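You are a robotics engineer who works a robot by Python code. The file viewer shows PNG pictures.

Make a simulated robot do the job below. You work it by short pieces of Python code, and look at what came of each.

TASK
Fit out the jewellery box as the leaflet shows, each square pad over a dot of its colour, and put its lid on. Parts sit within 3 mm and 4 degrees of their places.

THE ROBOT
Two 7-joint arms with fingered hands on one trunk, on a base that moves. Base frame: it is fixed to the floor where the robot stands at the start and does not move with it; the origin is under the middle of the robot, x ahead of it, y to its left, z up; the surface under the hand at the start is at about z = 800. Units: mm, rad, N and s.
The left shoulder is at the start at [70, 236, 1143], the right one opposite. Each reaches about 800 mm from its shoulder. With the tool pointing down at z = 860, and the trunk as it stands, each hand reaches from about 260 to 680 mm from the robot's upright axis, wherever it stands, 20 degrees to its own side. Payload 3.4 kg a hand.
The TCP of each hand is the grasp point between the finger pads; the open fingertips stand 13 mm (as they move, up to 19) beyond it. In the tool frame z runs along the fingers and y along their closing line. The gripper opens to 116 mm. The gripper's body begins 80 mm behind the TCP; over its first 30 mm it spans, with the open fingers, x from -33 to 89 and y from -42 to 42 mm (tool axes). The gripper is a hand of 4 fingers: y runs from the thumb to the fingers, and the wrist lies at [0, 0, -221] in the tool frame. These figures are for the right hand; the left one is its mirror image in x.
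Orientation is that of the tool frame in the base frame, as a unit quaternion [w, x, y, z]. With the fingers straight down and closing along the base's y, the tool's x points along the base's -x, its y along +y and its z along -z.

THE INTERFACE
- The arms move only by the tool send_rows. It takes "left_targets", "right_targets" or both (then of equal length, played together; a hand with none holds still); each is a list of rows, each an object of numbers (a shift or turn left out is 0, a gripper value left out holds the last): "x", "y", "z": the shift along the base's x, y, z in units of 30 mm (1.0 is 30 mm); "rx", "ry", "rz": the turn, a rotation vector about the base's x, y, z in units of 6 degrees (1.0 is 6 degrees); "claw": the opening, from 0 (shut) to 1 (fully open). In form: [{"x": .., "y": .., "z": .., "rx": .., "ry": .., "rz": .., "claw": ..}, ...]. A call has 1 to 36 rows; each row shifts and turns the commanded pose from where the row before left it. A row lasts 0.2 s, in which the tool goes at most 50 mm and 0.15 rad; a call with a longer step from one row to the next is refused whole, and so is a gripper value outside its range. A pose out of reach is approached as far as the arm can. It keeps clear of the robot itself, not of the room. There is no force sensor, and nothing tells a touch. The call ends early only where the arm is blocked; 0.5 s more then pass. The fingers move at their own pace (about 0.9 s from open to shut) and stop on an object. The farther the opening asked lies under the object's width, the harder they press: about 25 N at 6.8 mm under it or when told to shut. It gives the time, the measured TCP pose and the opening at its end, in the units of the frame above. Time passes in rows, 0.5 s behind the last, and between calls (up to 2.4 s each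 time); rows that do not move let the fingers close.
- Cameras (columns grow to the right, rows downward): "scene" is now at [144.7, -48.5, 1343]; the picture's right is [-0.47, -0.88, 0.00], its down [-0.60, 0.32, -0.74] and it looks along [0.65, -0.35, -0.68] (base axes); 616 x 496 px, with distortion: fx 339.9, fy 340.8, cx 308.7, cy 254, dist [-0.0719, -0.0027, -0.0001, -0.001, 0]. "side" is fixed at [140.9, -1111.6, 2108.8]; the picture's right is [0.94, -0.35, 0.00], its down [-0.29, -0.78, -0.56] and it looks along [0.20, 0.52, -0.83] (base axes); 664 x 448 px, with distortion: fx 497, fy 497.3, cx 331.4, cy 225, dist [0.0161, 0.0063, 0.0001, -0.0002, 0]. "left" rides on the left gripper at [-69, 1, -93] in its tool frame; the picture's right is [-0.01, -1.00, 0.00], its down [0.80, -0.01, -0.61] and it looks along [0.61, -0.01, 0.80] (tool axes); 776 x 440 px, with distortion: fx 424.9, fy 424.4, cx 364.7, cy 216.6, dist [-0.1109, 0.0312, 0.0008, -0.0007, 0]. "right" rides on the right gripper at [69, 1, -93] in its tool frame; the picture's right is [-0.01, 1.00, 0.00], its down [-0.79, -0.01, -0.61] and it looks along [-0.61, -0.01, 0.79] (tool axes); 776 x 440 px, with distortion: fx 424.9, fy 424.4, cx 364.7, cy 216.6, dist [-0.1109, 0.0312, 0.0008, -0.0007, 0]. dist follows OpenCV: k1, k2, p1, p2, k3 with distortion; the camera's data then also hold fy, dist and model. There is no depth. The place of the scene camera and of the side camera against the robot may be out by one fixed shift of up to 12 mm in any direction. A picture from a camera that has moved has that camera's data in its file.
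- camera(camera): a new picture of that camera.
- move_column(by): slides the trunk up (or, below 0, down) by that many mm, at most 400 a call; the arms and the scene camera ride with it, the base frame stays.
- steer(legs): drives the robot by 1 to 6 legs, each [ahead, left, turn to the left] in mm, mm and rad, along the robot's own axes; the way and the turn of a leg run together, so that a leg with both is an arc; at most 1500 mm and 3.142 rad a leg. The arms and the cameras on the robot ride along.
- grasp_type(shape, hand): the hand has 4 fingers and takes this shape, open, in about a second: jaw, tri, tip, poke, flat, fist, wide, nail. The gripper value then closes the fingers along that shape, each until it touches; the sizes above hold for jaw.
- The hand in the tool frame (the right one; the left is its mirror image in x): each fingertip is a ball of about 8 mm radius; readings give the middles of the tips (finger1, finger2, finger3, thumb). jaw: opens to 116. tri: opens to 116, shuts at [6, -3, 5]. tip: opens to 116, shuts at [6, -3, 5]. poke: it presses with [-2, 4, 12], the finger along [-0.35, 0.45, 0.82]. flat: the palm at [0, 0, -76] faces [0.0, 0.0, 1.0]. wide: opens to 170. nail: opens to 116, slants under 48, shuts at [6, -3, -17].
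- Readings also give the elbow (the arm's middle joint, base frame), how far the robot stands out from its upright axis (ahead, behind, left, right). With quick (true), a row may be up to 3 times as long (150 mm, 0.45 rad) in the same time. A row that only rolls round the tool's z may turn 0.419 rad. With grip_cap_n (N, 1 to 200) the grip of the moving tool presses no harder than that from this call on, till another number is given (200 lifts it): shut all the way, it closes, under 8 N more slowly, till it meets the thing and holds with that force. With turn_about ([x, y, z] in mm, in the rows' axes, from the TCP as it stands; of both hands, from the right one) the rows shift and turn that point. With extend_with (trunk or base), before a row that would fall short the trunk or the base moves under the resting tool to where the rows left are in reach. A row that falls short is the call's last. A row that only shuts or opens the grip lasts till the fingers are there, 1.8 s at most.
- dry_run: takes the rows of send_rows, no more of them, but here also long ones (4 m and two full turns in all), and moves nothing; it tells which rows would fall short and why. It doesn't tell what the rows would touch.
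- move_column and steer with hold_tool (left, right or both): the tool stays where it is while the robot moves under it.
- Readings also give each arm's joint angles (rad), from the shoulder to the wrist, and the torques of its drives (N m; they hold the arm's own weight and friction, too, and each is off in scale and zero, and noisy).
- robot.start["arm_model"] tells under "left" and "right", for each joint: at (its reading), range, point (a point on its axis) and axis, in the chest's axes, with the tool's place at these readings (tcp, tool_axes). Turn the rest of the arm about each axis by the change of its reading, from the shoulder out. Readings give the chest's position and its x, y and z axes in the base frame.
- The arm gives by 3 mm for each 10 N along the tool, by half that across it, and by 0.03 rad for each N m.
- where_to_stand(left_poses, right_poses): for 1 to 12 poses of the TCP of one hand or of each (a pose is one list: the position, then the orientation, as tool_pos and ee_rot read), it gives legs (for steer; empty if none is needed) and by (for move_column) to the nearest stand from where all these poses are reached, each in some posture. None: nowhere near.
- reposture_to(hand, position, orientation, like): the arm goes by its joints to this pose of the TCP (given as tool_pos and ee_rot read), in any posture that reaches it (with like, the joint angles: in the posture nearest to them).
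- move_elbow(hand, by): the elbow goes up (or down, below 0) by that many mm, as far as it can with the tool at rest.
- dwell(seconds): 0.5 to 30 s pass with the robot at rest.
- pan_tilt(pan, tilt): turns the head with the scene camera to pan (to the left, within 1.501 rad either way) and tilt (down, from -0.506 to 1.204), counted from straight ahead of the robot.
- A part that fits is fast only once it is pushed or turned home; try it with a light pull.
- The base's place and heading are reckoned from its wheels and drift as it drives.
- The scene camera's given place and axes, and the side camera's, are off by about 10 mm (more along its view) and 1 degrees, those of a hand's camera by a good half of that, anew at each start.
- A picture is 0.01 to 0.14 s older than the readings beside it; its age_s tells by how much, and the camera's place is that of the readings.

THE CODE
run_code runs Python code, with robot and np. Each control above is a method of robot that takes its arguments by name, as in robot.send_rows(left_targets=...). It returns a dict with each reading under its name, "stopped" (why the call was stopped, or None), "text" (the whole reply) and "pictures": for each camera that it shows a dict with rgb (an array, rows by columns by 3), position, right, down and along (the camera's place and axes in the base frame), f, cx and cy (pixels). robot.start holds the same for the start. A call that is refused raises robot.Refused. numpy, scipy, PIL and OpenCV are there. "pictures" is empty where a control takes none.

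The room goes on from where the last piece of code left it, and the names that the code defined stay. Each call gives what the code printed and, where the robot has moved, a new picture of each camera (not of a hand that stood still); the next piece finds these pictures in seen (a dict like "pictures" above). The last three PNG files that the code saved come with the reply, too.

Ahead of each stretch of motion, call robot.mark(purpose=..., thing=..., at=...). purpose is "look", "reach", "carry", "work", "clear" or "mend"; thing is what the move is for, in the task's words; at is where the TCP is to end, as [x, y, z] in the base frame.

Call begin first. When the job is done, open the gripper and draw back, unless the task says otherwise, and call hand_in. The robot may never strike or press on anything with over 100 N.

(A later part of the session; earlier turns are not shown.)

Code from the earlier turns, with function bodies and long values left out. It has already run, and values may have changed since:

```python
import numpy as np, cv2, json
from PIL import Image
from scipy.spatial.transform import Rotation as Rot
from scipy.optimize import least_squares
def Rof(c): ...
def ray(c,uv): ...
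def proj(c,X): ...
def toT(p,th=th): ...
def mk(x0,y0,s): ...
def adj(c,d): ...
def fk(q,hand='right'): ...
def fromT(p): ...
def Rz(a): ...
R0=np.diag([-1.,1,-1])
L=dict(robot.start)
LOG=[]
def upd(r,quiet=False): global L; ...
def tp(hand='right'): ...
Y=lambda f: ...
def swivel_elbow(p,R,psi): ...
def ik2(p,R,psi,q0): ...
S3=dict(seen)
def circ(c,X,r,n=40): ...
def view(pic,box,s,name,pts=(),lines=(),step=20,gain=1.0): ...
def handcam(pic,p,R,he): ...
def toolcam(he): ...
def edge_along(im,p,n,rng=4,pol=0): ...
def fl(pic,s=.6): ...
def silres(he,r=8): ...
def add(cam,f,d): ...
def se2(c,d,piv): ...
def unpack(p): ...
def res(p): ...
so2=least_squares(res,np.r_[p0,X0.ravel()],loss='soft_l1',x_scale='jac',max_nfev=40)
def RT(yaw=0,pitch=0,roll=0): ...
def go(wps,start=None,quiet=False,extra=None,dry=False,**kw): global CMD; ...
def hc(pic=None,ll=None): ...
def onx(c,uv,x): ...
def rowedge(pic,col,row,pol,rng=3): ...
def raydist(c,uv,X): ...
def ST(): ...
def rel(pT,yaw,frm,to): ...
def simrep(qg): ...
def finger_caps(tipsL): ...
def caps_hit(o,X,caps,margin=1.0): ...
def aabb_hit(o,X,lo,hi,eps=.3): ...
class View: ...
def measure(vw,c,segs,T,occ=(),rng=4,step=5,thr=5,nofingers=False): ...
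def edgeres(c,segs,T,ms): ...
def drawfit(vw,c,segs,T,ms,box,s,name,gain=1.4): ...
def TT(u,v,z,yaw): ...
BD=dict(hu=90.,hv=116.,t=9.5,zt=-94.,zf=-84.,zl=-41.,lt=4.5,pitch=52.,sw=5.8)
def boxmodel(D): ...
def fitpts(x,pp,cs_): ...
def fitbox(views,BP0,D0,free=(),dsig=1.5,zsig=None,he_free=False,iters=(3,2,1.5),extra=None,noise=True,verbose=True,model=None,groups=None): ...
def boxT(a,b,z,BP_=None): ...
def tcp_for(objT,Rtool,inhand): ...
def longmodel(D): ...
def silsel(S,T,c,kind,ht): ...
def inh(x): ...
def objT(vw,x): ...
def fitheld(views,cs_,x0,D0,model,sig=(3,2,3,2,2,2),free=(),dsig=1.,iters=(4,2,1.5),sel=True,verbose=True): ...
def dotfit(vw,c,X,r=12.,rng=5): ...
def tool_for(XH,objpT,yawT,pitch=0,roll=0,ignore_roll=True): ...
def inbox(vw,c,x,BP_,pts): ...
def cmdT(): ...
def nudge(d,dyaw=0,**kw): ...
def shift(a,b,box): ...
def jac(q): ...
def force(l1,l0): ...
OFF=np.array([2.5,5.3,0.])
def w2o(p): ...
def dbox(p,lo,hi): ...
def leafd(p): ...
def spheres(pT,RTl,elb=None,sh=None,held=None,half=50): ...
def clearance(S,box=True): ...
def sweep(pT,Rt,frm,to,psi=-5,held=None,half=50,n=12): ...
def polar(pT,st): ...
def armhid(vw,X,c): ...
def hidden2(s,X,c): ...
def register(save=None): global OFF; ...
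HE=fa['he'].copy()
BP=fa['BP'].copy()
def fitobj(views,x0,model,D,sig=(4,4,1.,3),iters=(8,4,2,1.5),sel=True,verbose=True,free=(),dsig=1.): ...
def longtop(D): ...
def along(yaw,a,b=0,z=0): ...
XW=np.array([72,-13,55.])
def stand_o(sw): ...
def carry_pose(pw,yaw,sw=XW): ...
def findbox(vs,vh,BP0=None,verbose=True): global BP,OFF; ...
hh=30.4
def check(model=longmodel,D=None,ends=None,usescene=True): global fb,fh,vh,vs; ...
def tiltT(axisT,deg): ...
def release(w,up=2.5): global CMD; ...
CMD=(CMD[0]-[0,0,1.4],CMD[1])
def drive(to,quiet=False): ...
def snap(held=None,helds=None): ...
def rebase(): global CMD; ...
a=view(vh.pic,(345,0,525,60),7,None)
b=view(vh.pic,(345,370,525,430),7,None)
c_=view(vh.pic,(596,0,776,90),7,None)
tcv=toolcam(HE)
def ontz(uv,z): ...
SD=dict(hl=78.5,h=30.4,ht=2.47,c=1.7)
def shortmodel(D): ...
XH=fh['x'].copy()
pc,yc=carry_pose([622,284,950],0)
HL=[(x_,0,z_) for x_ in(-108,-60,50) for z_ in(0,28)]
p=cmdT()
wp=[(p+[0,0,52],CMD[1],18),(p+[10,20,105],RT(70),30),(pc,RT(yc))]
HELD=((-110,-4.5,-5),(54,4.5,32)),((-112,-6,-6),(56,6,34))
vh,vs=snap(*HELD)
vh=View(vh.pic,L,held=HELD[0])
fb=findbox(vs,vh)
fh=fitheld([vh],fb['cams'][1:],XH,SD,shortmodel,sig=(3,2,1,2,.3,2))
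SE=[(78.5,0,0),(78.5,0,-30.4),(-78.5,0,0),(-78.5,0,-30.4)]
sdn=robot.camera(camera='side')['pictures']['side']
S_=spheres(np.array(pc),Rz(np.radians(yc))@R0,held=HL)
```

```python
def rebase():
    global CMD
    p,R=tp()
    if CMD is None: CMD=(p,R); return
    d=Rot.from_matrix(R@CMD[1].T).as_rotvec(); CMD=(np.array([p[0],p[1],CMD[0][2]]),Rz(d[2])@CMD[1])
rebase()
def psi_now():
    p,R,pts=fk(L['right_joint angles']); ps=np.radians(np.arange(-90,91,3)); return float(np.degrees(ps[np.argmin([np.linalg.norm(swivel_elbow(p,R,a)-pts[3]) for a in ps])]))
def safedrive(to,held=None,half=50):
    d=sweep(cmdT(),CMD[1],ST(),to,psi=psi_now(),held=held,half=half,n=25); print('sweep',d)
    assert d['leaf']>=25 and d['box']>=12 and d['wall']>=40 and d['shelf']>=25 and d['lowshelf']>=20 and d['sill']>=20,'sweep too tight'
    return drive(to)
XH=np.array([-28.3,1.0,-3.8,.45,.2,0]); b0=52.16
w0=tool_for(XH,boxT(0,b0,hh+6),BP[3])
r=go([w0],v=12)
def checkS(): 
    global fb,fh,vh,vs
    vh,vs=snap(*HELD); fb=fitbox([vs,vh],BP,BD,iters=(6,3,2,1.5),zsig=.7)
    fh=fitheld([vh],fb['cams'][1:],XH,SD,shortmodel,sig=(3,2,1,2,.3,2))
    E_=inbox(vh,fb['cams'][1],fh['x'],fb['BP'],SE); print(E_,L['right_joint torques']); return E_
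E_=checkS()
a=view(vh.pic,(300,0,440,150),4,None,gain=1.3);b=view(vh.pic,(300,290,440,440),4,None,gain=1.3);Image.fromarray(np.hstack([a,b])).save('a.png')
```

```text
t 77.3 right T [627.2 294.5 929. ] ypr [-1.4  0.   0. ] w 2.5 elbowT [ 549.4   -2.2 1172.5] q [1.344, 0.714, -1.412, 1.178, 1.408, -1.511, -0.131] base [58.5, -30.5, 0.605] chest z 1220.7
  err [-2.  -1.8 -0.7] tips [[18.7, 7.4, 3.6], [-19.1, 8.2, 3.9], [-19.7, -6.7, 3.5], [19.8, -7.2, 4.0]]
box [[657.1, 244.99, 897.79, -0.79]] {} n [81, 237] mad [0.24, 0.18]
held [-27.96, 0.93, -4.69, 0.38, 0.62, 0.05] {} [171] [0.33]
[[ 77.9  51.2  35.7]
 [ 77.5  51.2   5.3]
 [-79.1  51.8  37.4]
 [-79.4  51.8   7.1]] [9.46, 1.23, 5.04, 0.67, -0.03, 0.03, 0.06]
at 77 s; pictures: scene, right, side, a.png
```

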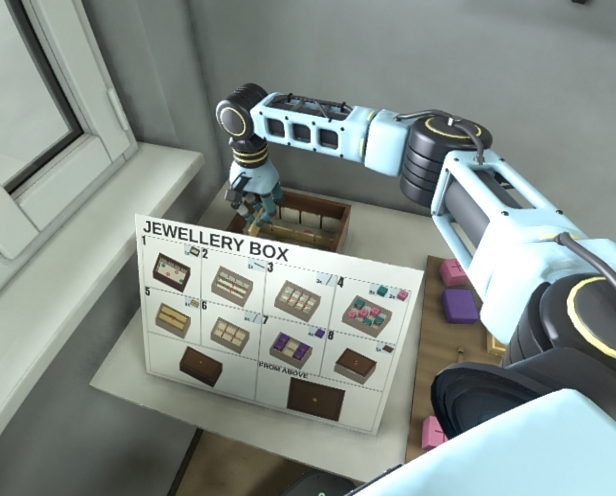

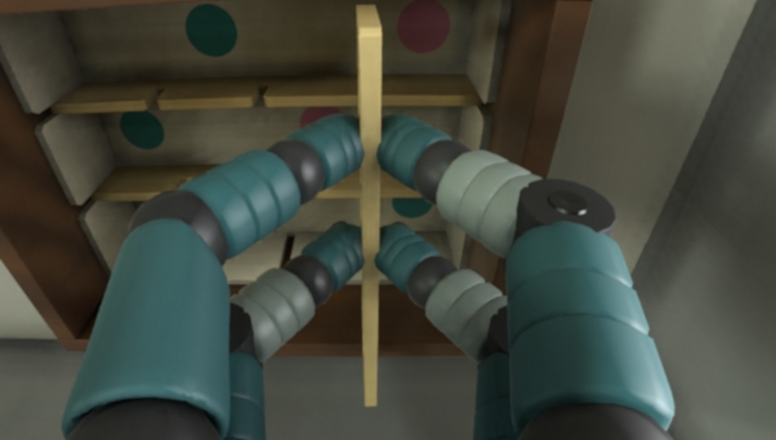

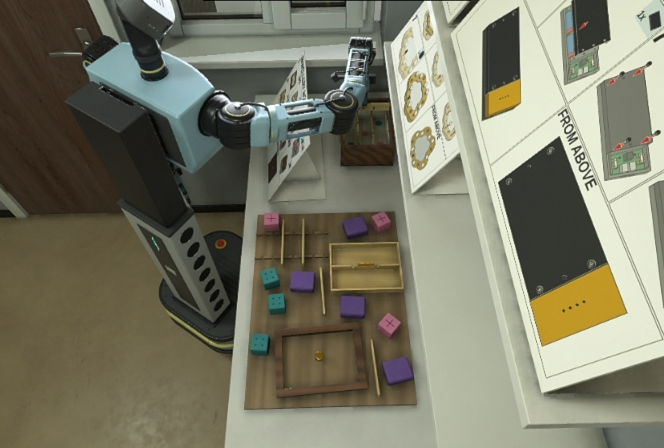

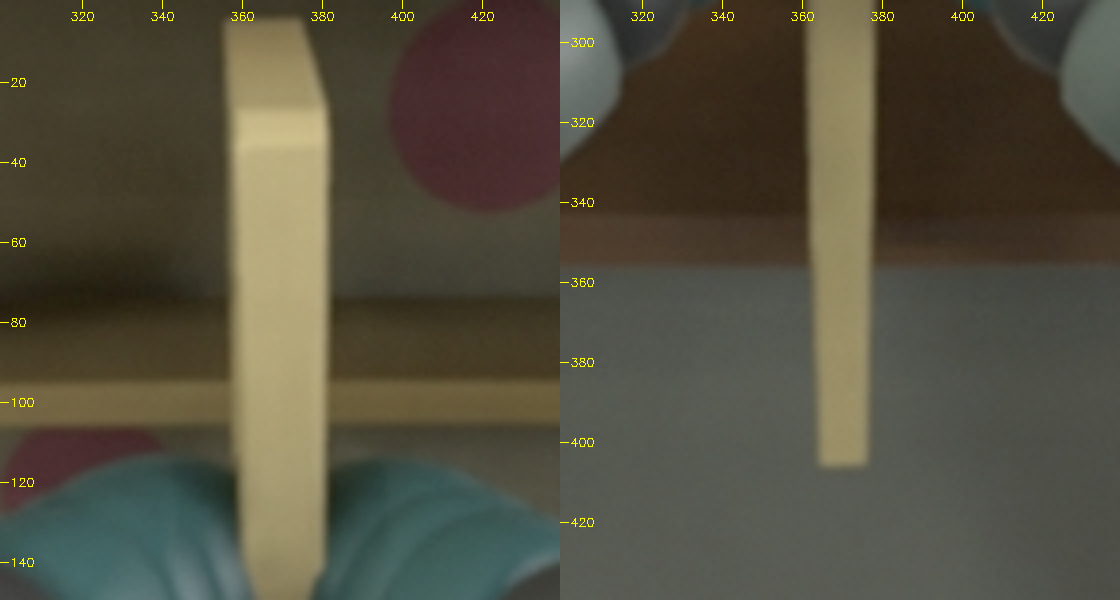

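```python
p=cmdT()+[.7,1.1,0]; Rn=Rz(np.radians(.2))@CMD[1]
r=go([(p+[0,0,-2],Rn,4),(p+[0,0,-12],Rn,5),(p+[0,0,-42],Rn,10),(p+[0,0,-57],Rn,5)],blend=1)
E_=checkS()
view(vh.pic,(150,0,600,440),2.4,'a.png',gain=1.4)
```

```text
t 79.8 right T [627.4 296.3 874.8] ypr [-0.7 -0.8  0. ] w 2.4 elbowT [ 544.8    8.  1151.6] q [1.253, 0.663, -1.429, 1.098, 1.36, -1.405, -0.162] base [58.4, -30.4, 0.605] chest z 1220.2
  err [-2.6 -1.1  2.1] tips [[18.8, 7.9, 5.0], [-18.6, 6.5, 2.7], [-18.1, -7.2, 2.8], [19.8, -7.2, 4.0]]
box [[658.88, 244.02, 896.0, -0.82]] {} n [59, 303] mad [0.15, 0.39]
held [-28.31, 0.8, -4.58, 0.61, 0.08, -0.0] {} [113] [0.49]
[[ 77.   54.7 -17.3]
 [ 77.4  54.7 -47.7]
 [-79.9  52.8 -19.4]
 [-79.5  52.8 -49.8]] [8.22, 3.17, 3.91, -1.05, -0.56, 0.37, 0.11]
at 80 s; pictures: scene, right, side, a.png
```

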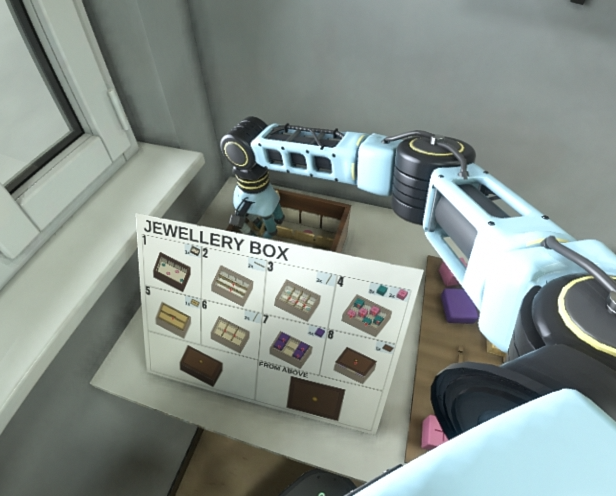

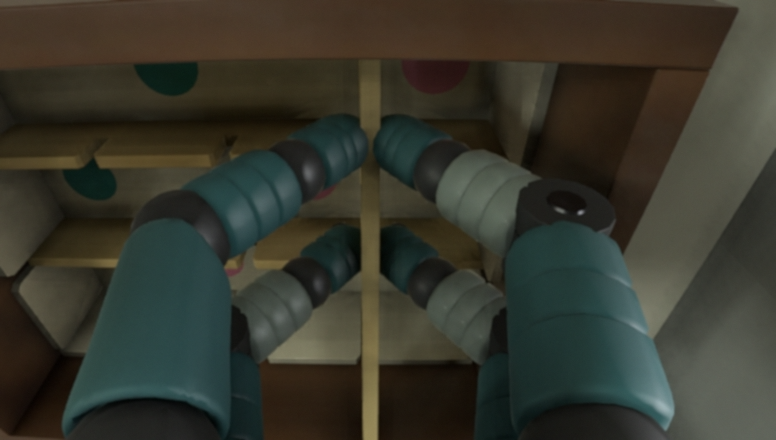

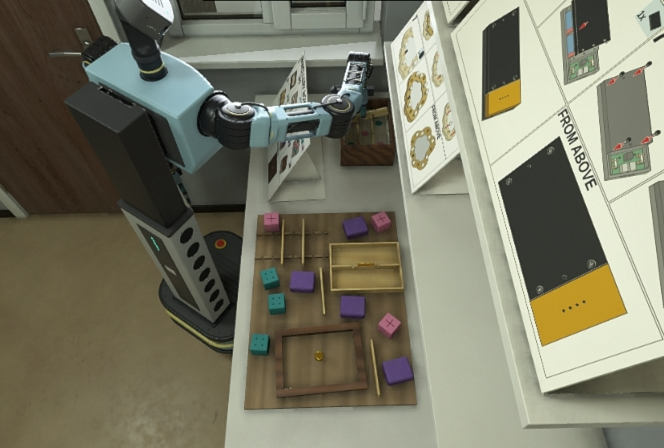

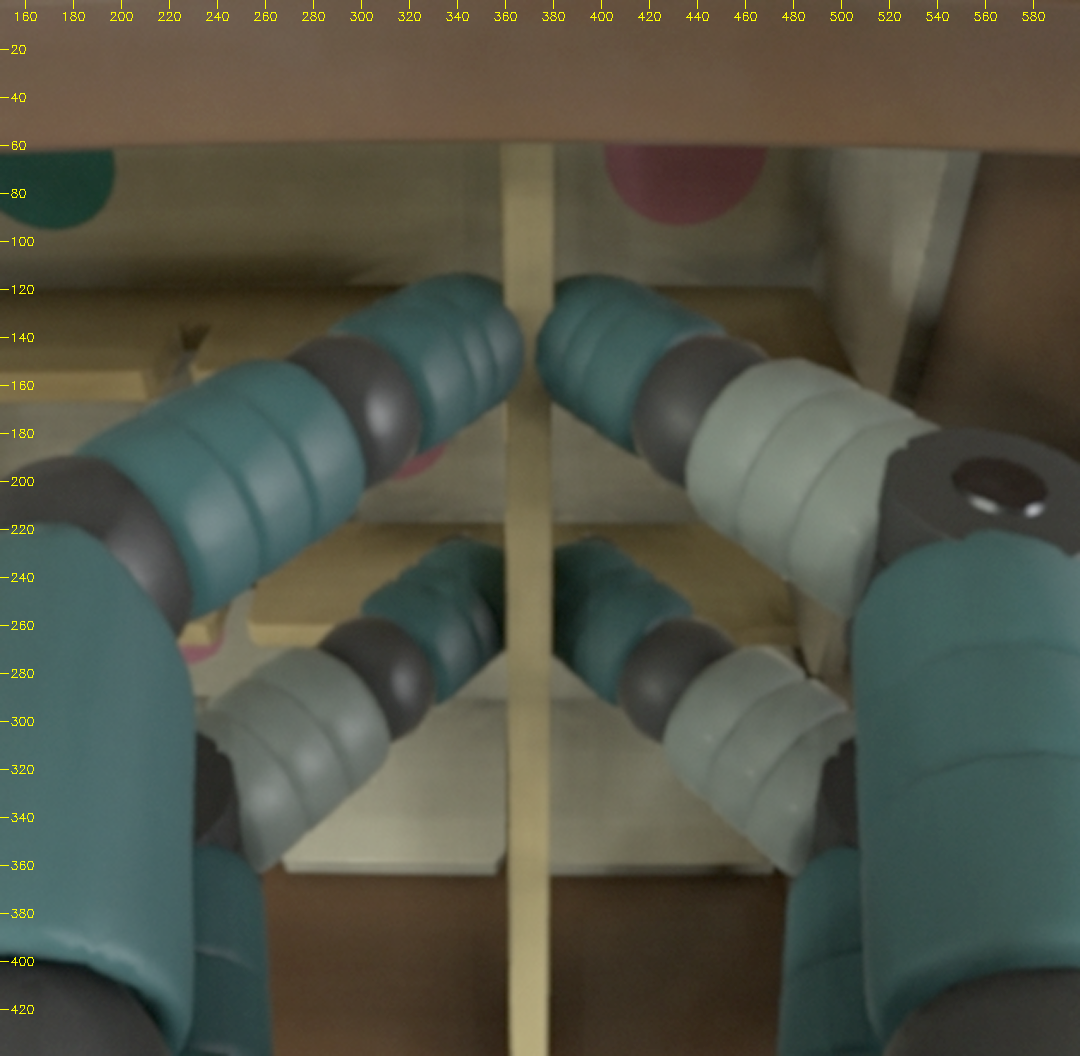

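```python
sdn=robot.camera(camera='side')['pictures']['side']
view(vs.pic,(215,170,330,260),11,'a.png',gain=1.3)
view(sdn,(335,85,400,170),14,'b.png',gain=1.3)
im=fl(vh.pic)
for row in (70,100,200,300,380,400,420,434):
    a=edge_along(im,np.array([360.5,row]),np.array([1.,0]),4)[0]; b=edge_along(im,np.array([379.,row]),np.array([1.,0]),4)[0]
    if a is None or b is None: continue
    a+=360.5;b+=379; da=ray(tcv,(a,row))[0];db=ray(tcv,(b,row))[0]; D=4.94/np.linalg.norm(da-db); X=tcv['position']+D*(da+db)/2
    print(row,round(a,1),round(b,1),X)
print(force(L,LOG[-2]))
```

```text
70 358.3 380.0 [40.7  0.3 -2.7]
100 359.4 379.8 [32.5  0.4 -0.2]
200 360.2 379.3 [ 8.8  0.5 -8.8]
300 361.5 378.3 [-23.2   0.7 -14.5]
380 362.0 378.1 [-45.6   0.8 -27.2]
400 362.0 377.9 [-52.    0.8 -30.3]
420 362.0 377.6 [-58.5   0.8 -33.6]
434 362.2 377.5 [-64.3   0.9 -35.4]
(array([-5.1, -0.7,  4.5]), [-0.01, -0.4, 0.03])
at 80 s; pictures: a.png, b.png
```

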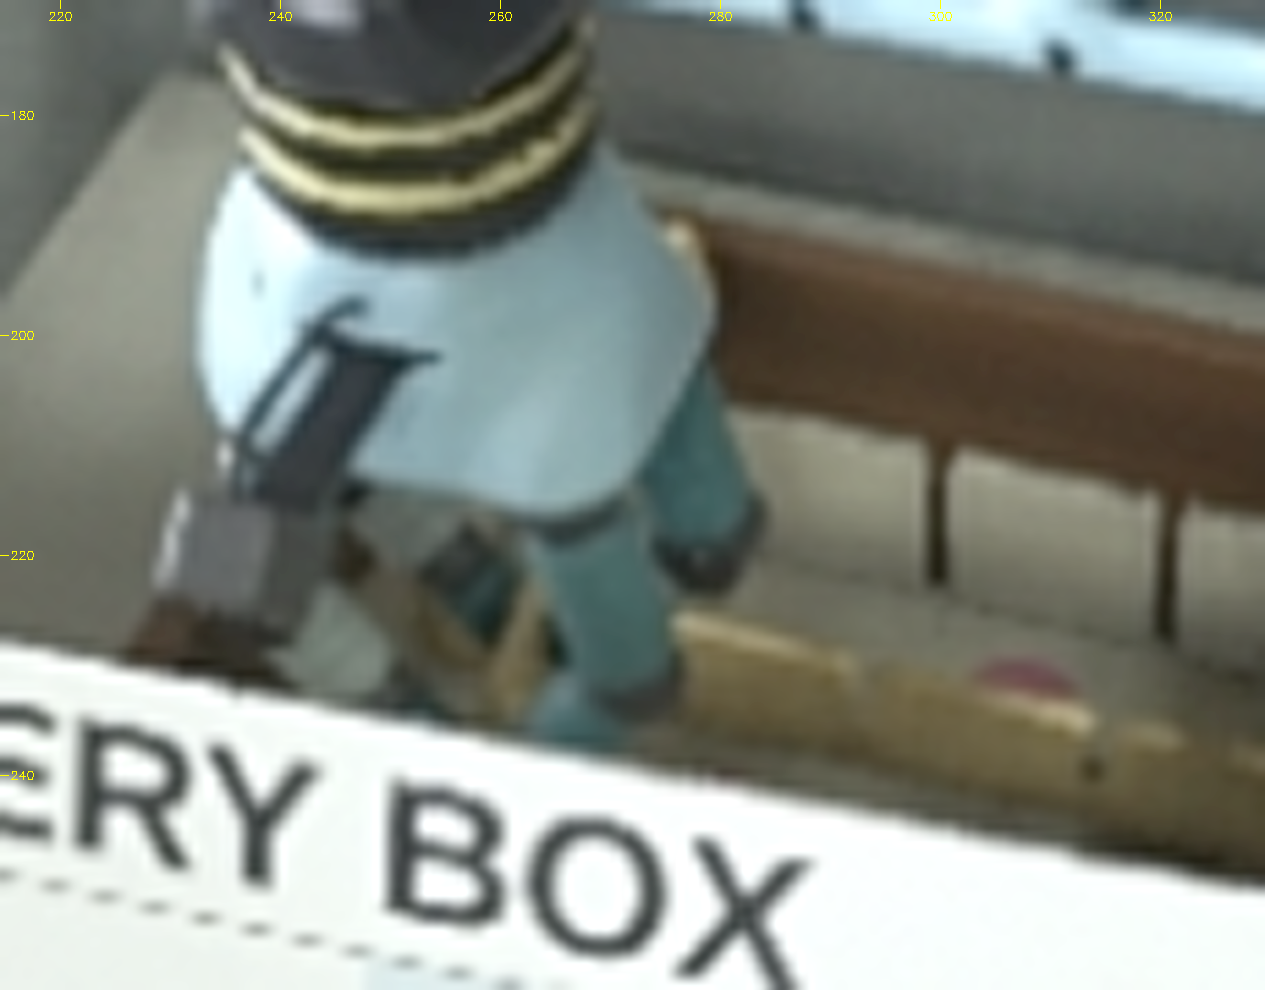

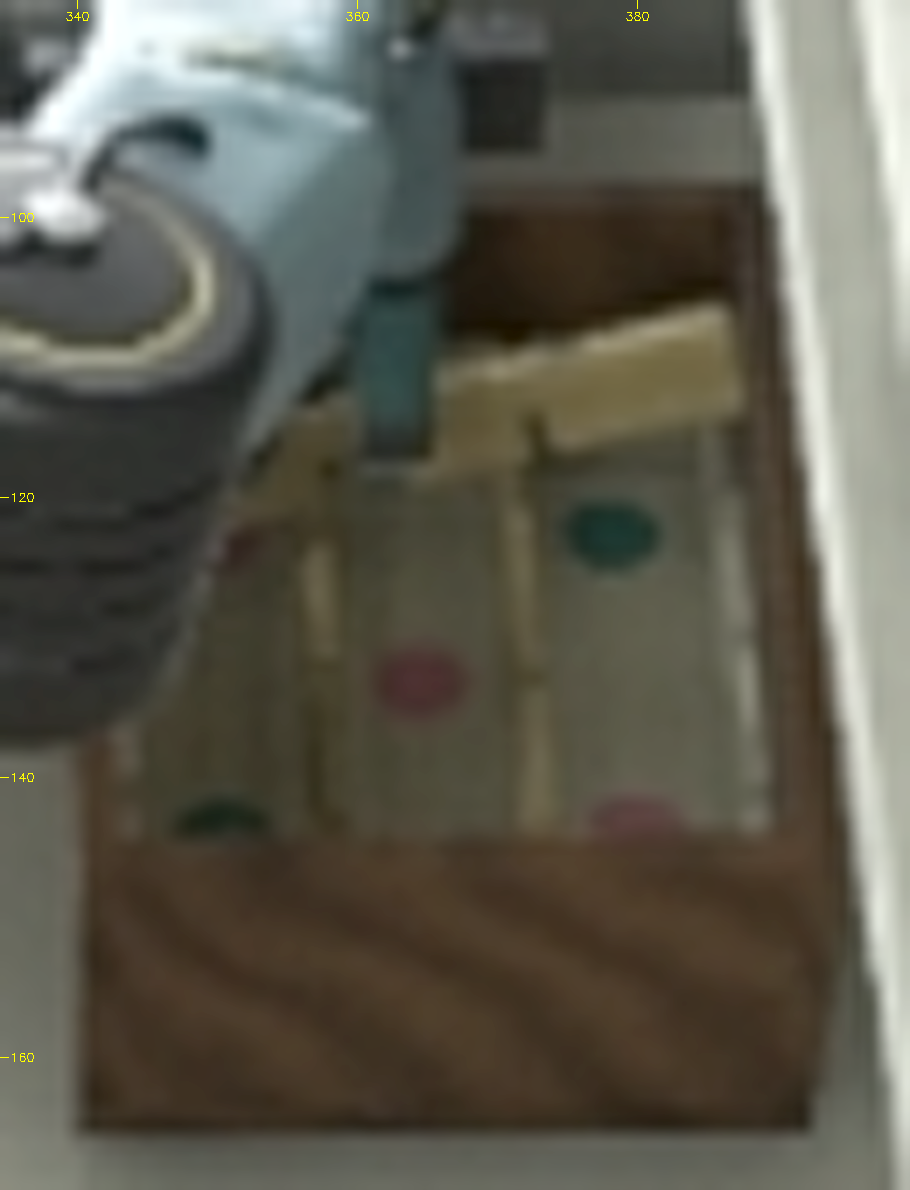

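```python
HSD=so2.x[6:12].copy()
class SideView(View):
    def __init__(s,pic,ll): View.__init__(s,pic,ll,'side')
    def cam(s,he=None):
        c=adj(s.pic,HSD); st=ST(); cc=np.array([st[0],st[1],0]); Rr=Rz(np.radians(OFF[2])); o=dict(c)
        o['position']=fromT(Rr@(toT(c['position'])+[OFF[0],OFF[1],0]-cc)+cc); o['right'],o['down'],o['along']=Rof(c)@Rr.T; return o
    def hidden(s,X,c):
        Xt=(X-s.p)@s.R; o=(c['position']-s.p)@s.R
        return caps_hit(o,Xt,s.caps+[(np.array([0,0,-100.]),np.array([0,0,-220.]),55)])|armhid(s,X,c)|(proj(c,X).reshape(-1,2)[:,0]>380+(proj(c,X).reshape(-1,2)[:,1]-20)*.125)
vd=SideView(sdn,L)
fb=fitbox([vd,vs,vh],BP,BD,iters=(6,3,2,1.5),zsig=1.5)
cd=fb['cams'][0]; Rb,tb=TT(*fb['BP']); Qd=mk(335,85,14)
def onb(c,uv,b):
    d=ray(c,uv)[0]@Rb; o=(c['position']-tb)@Rb; return o+d*(b-o[1])/d[1]
for nm,uv in dict(topfar=(722,305),botfar=(745,412),top1=(520,350),top2=(300,412),bot1=(545,455),bot2=(250,530),notch=(540,453),notchtop=(530,415),notch2=(330,465)).items(): print(nm,onb(cd,Qd(*uv),52-(0 if nm.startswith('top') else 2.5)))
print('tcp in box',(vh.p-tb)@Rb, np.round(fb['nz']*[1,1,1,57.3,57.3,57.3],2).tolist())
drawfit(vd,cd,fb['S'],TT(*fb['BP']),fb['MS'][0],(335,85,400,170),12,'a.png')
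drawfit(vh,fb['cams'][2],fb['S'],TT(*fb['BP']),fb['MS'][2],(0,0,776,440),1.8,'b.png')
```

```text
box [[658.86, 244.07, 895.64, -0.83]] {} n [58, 59, 304] mad [0.19, 0.16, 0.39]
topfar [69.3 52.  17. ]
botfar [ 77.6  49.5 -16.2]
top1 [20.5 52.   3. ]
top2 [-33.2  52.  -16.9]
bot1 [ 28.6  49.5 -30. ]
bot2 [-44.7  49.5 -54.8]
notch [ 27.3  49.5 -29.3]
notchtop [ 24.1  49.5 -16.4]
notch2 [-25.2  49.5 -32.6]
tcp in box [-29.7  52.9 -23. ] [[0.17, 0.43, -0.2, -0.11, 0.01, -0.1], [-1.44, 1.41, 0.99, -0.29, -0.09, 0.02], [-0.01, 0.08, -0.09, 0.06, -0.09, -0.07]]
at 80 s; pictures: a.png, b.png
```

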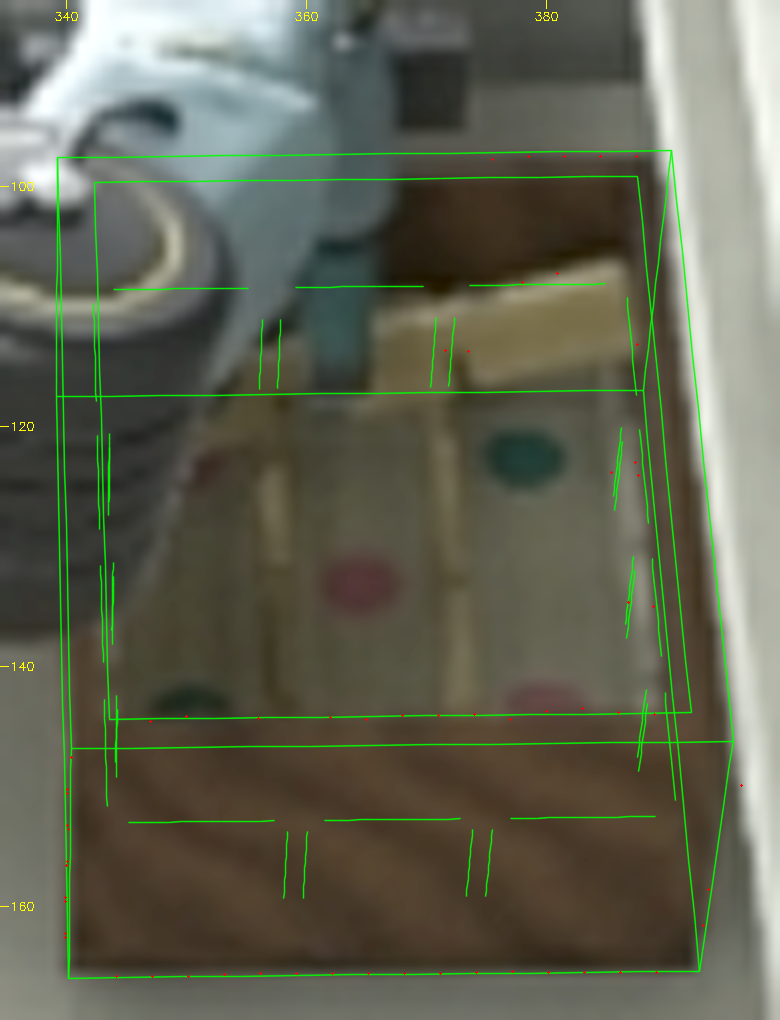

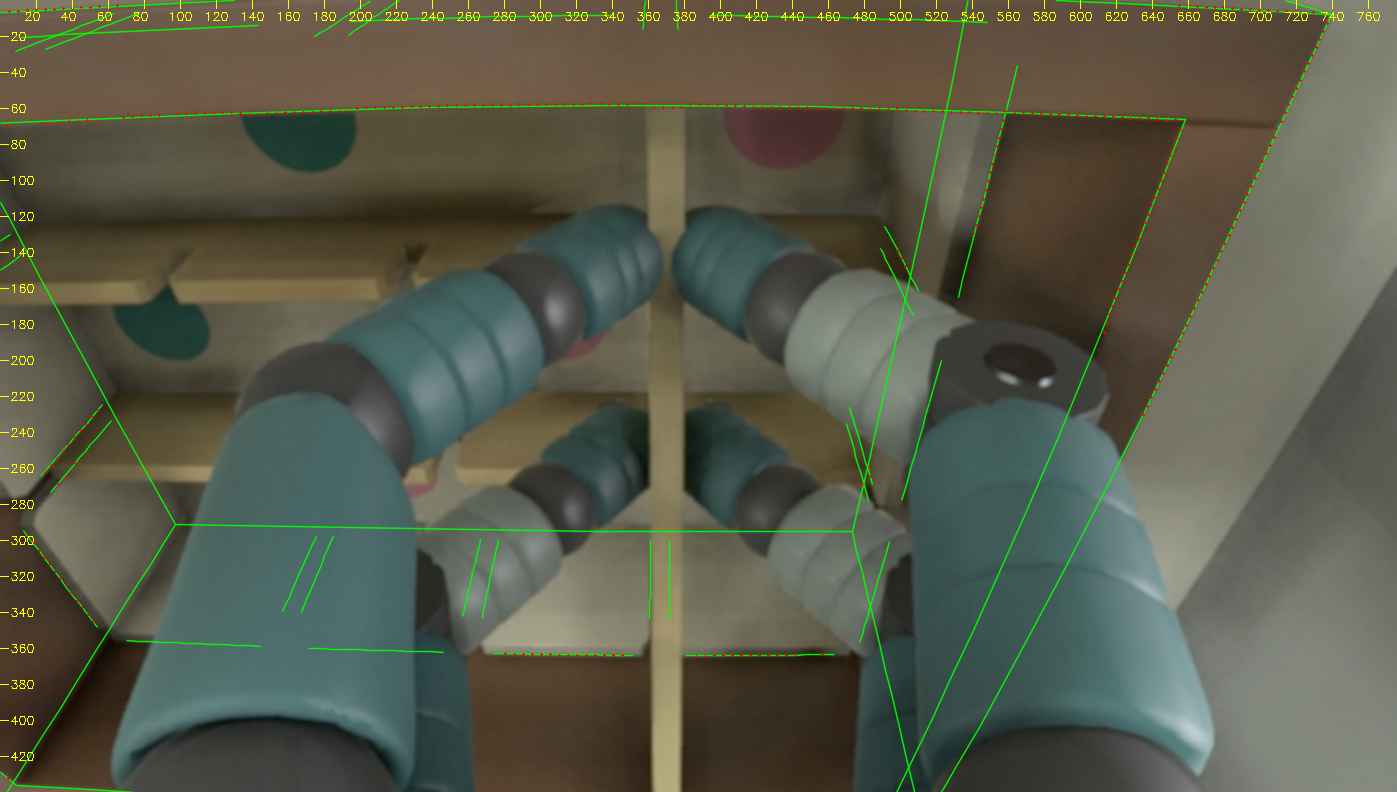

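```python
robot.mark(purpose="mend",thing="first short divider, cocked between the walls",at=[float(x) for x in CMD[0]])
r=upd(robot.send_rows(right_targets=[{'claw':9/116},{'x':0.},{'x':0.}])); print(L['right_joint torques'])
vh,vs=snap(); sdn=robot.camera(camera='side')['pictures']['side']
view(sdn,(335,85,400,170),12,'b.png',gain=1.3); view(vh.pic,(150,0,600,440),2.4,'a.png',gain=1.4)
```

```text
t 80.9 right T [629.  296.2 871.3] ypr [-0.9  0.   0. ] w 7.8 elbowT [ 544.8    8.  1151.6] q [1.25, 0.665, -1.424, 1.087, 1.368, -1.403, -0.173] base [58.6, -30.5, 0.605] chest z 1220.7
[9.53, 0.72, 4.68, 0.28, 0.0, -0.03, -0.03]
at 81 s; pictures: scene, right, side, b.png, a.png
```

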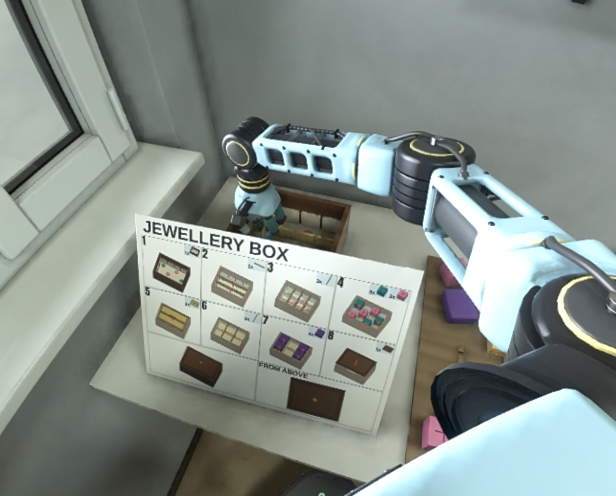

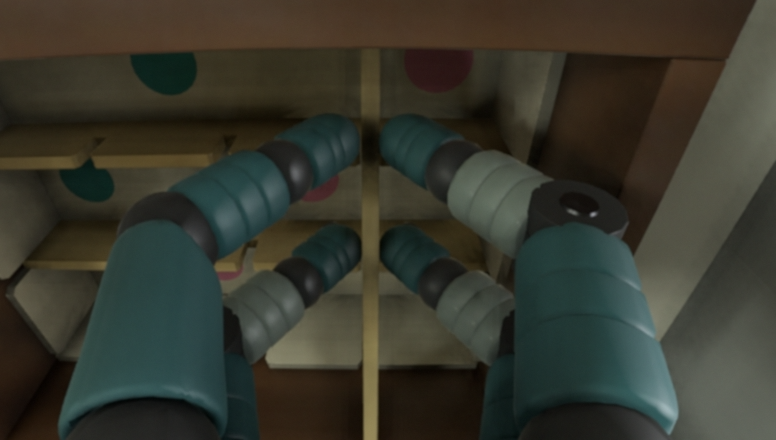

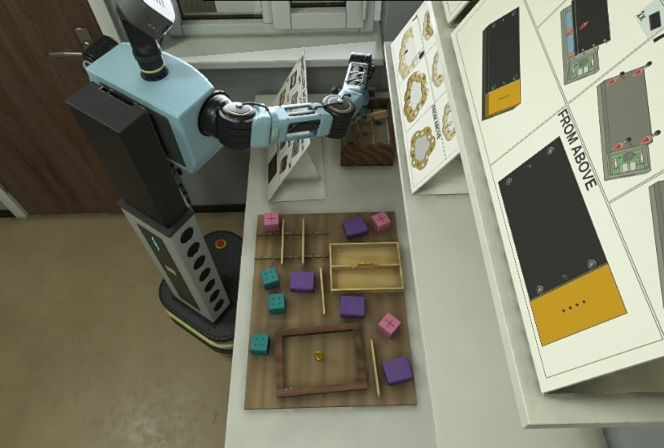

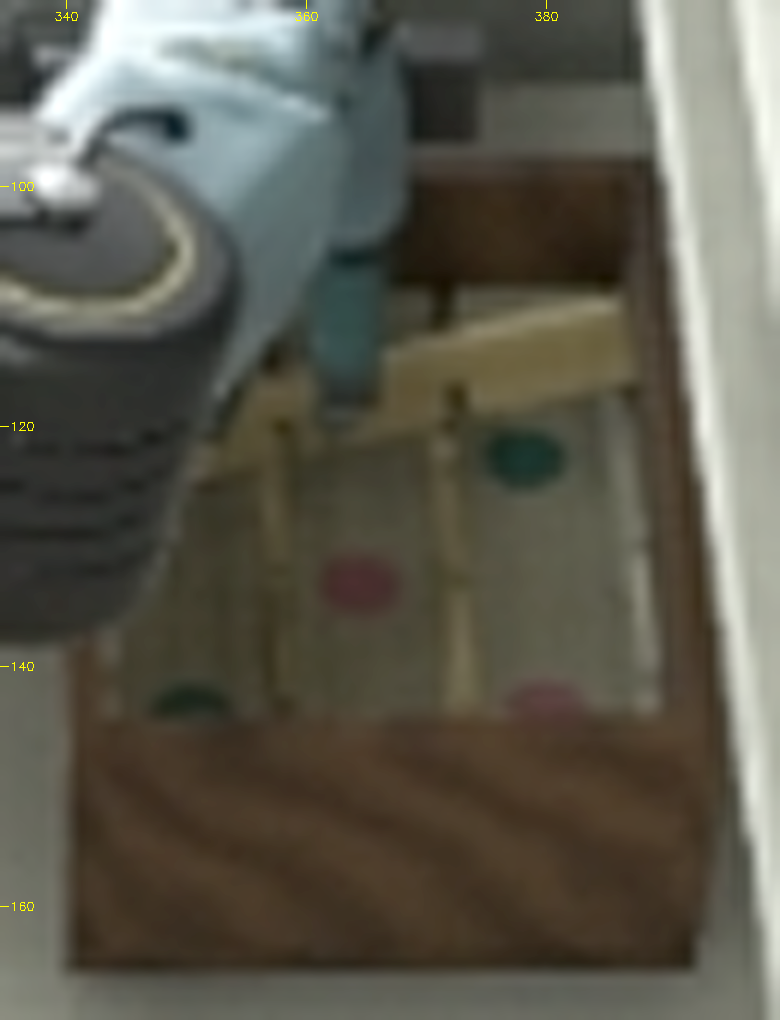

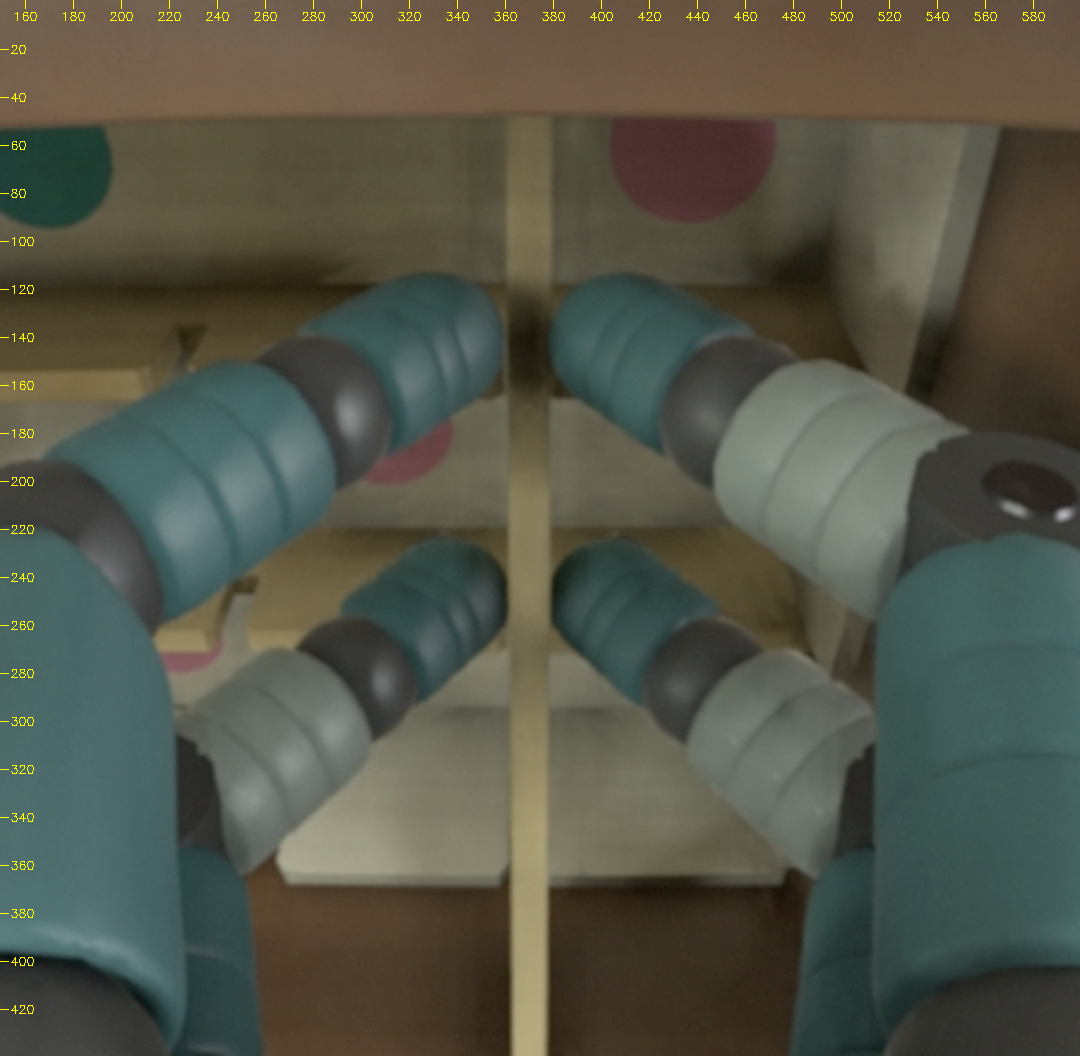

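```python
vd=SideView(sdn,L)
fb=fitbox([vd,vs,vh],BP,BD,iters=(6,3,2,1.5),zsig=1.)
cd=fb['cams'][0]; Rb,tb=TT(*fb['BP'])
def tiltT_(x):  # plate in the box: a,b,z, yaw,pitch,roll
    return Rb@Rot.from_euler('ZYX',x[3:6],degrees=True).as_matrix(),tb+Rb@x[:3]
def fittilt(views,cs_,x0,iters=(3,2,1.5),sig=(3,2,5,2,5,2),free=()):
    x=np.array(x0,float); xi=x.copy(); S0,_=shortmodel(SD); _,occ=boxmodel(BD)
    for rng in iters:
        SS=[silsel(S0,tiltT_(x),c,v.kind,0) for v,c in zip(views,cs_)]; MS=[]
        for v,c,S in zip(views,cs_,SS):
            ms=measure(v,c,S,tiltT_(x),rng=rng*(1 if v.kind=='hand' else .6),step=4 if v.kind=='hand' else 1.5); keep=[]
            for m in ms:
                a,b=np.array(S[m[0]][0],float),np.array(S[m[0]][1],float); T=tiltT_(x); Xb=((a+(b-a)*m[1])@T[0].T+T[1]-tb)@Rb
                if not any(aabb_hit((c['position']-tb)@Rb,Xb[None],lo,hi)[0] for lo,hi in occ[:5]): keep.append(m)
            MS.append(keep)
        x=least_squares(lambda x:np.concatenate([edgeres(c,S,tiltT_(x),m)/(.4 if v.kind=='hand' else .2) for v,c,S,m in zip(views,cs_,SS,MS)]+[(x-xi)/sig]),x,loss='soft_l1').x
    print('plate',x.round(2).tolist(),[len(m) for m in MS]); T=tiltT_(x); print((np.array(SE)@T[0].T+T[1]-tb)@Rb); return x,SS,MS
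x_,SS,MS=fittilt([vd,vh],[cd,fb['cams'][2]],[-4.5,53,-20,0,-17.5,0])
drawfit(vd,cd,SS[0],tiltT_(x_),MS[0],(335,85,400,140),18,'a.png')
print('tcp in box',(vh.p-tb)@Rb)
view(vs.pic,(215,170,330,260),11,'b.png',gain=1.3)
```

```text
box [[656.62, 244.97, 897.81, -1.08]] {} n [56, 65, 267] mad [0.16, 0.22, 0.28]
plate [-6.13, 52.67, -18.72, 0.45, -17.64, -4.88] [25, 163]
[[ 68.7  53.3   5.1]
 [ 77.9  50.7 -23.8]
 [-80.9  52.1 -42.5]
 [-71.7  49.6 -71.4]]
tcp in box [-27.7  51.9 -25.1]
at 81 s; pictures: a.png, b.png
```

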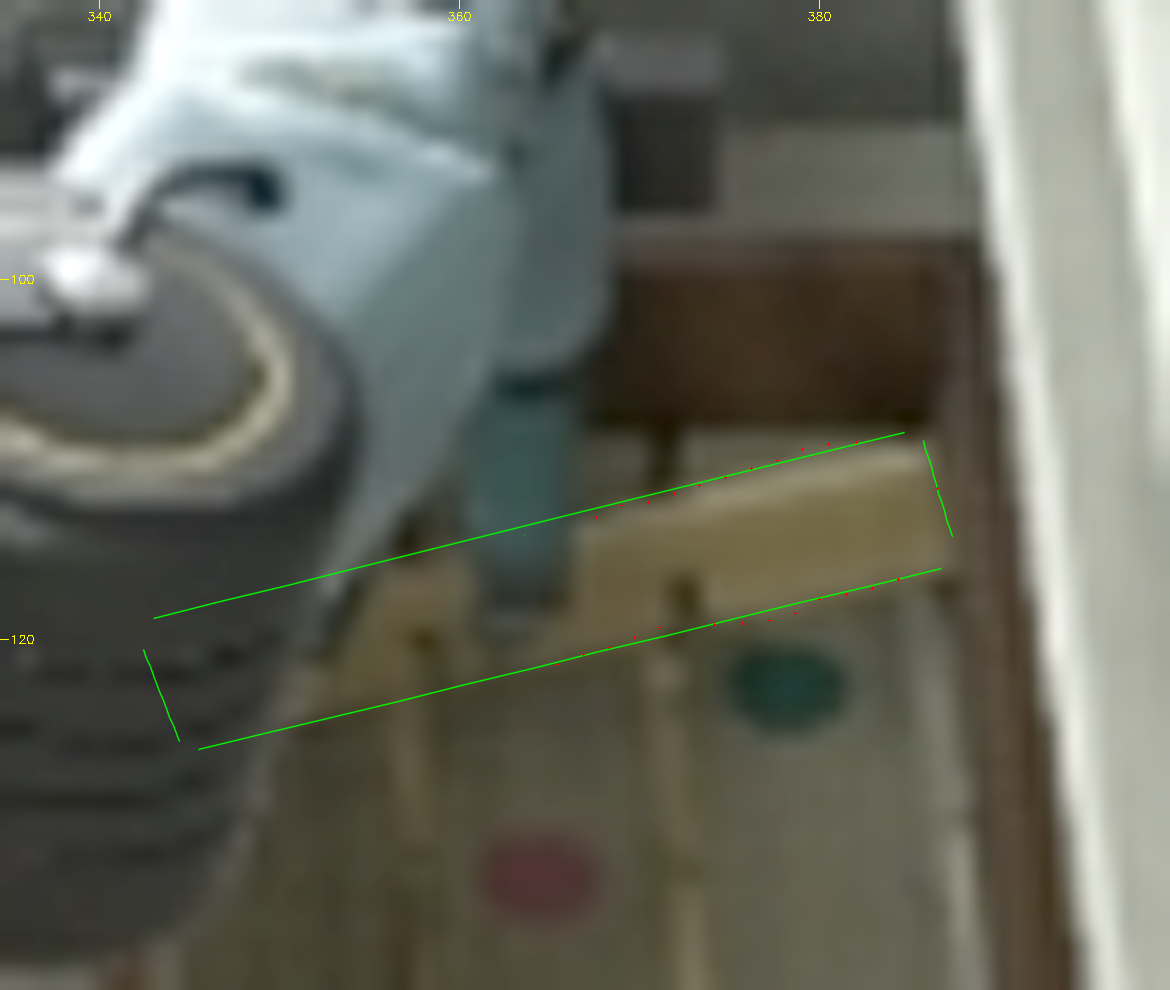

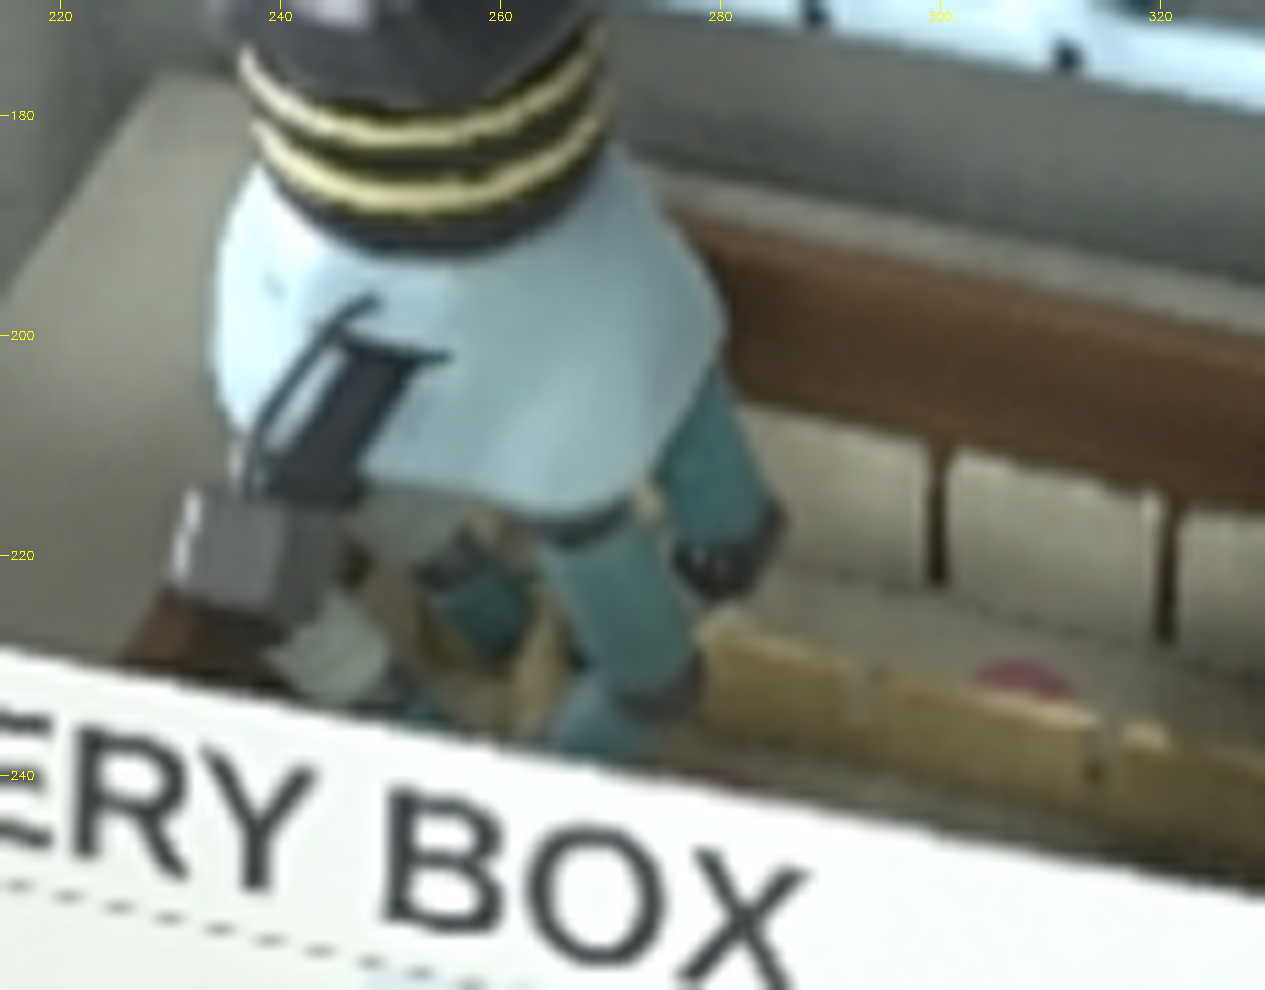

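```python
BP=fb['BP'].copy()
XG=np.array([-28.4,.3,-3.8,0,0,0])
pg,Rg_=tool_for(XG,boxT(-5.6,52.65,-19.4),BP[3]+.45,-17.6)
print(pg,cmdT()); go([(pg,Rg_)],dry=True)
r=go([(pg,Rg_)],v=6,w=.08,extra=[{'x':0.},{'claw':0.}]); print(L['right_joint torques'])
vh,vs=snap(); view(vh.pic,(150,0,600,440),2.4,'a.png',gain=1.4)
```

```text
[626.1 297.7 866.2] [629.9 297.4 872.7]
4 every row is in reach
t 83.5 right T [625.1 296.2 865.1] ypr [ -0.7 -17.4  -0. ] w 0.0 elbowT [ 546.9    2.2 1154.2] q [1.276, 0.693, -1.574, 1.339, 1.079, -1.365, 0.14] base [58.5, -30.5, 0.605] chest z 1220.9
  err [-1.  -1.5 -1.1] tips [[20.1, 8.2, 4.2], [-19.3, 9.3, 3.4], [-18.4, -8.5, 4.4], [18.6, -7.4, 5.2]]
[9.41, 1.09, 5.45, 0.54, -0.27, 0.17, 0.02]
at 83 s; pictures: scene, right, side, a.png
```

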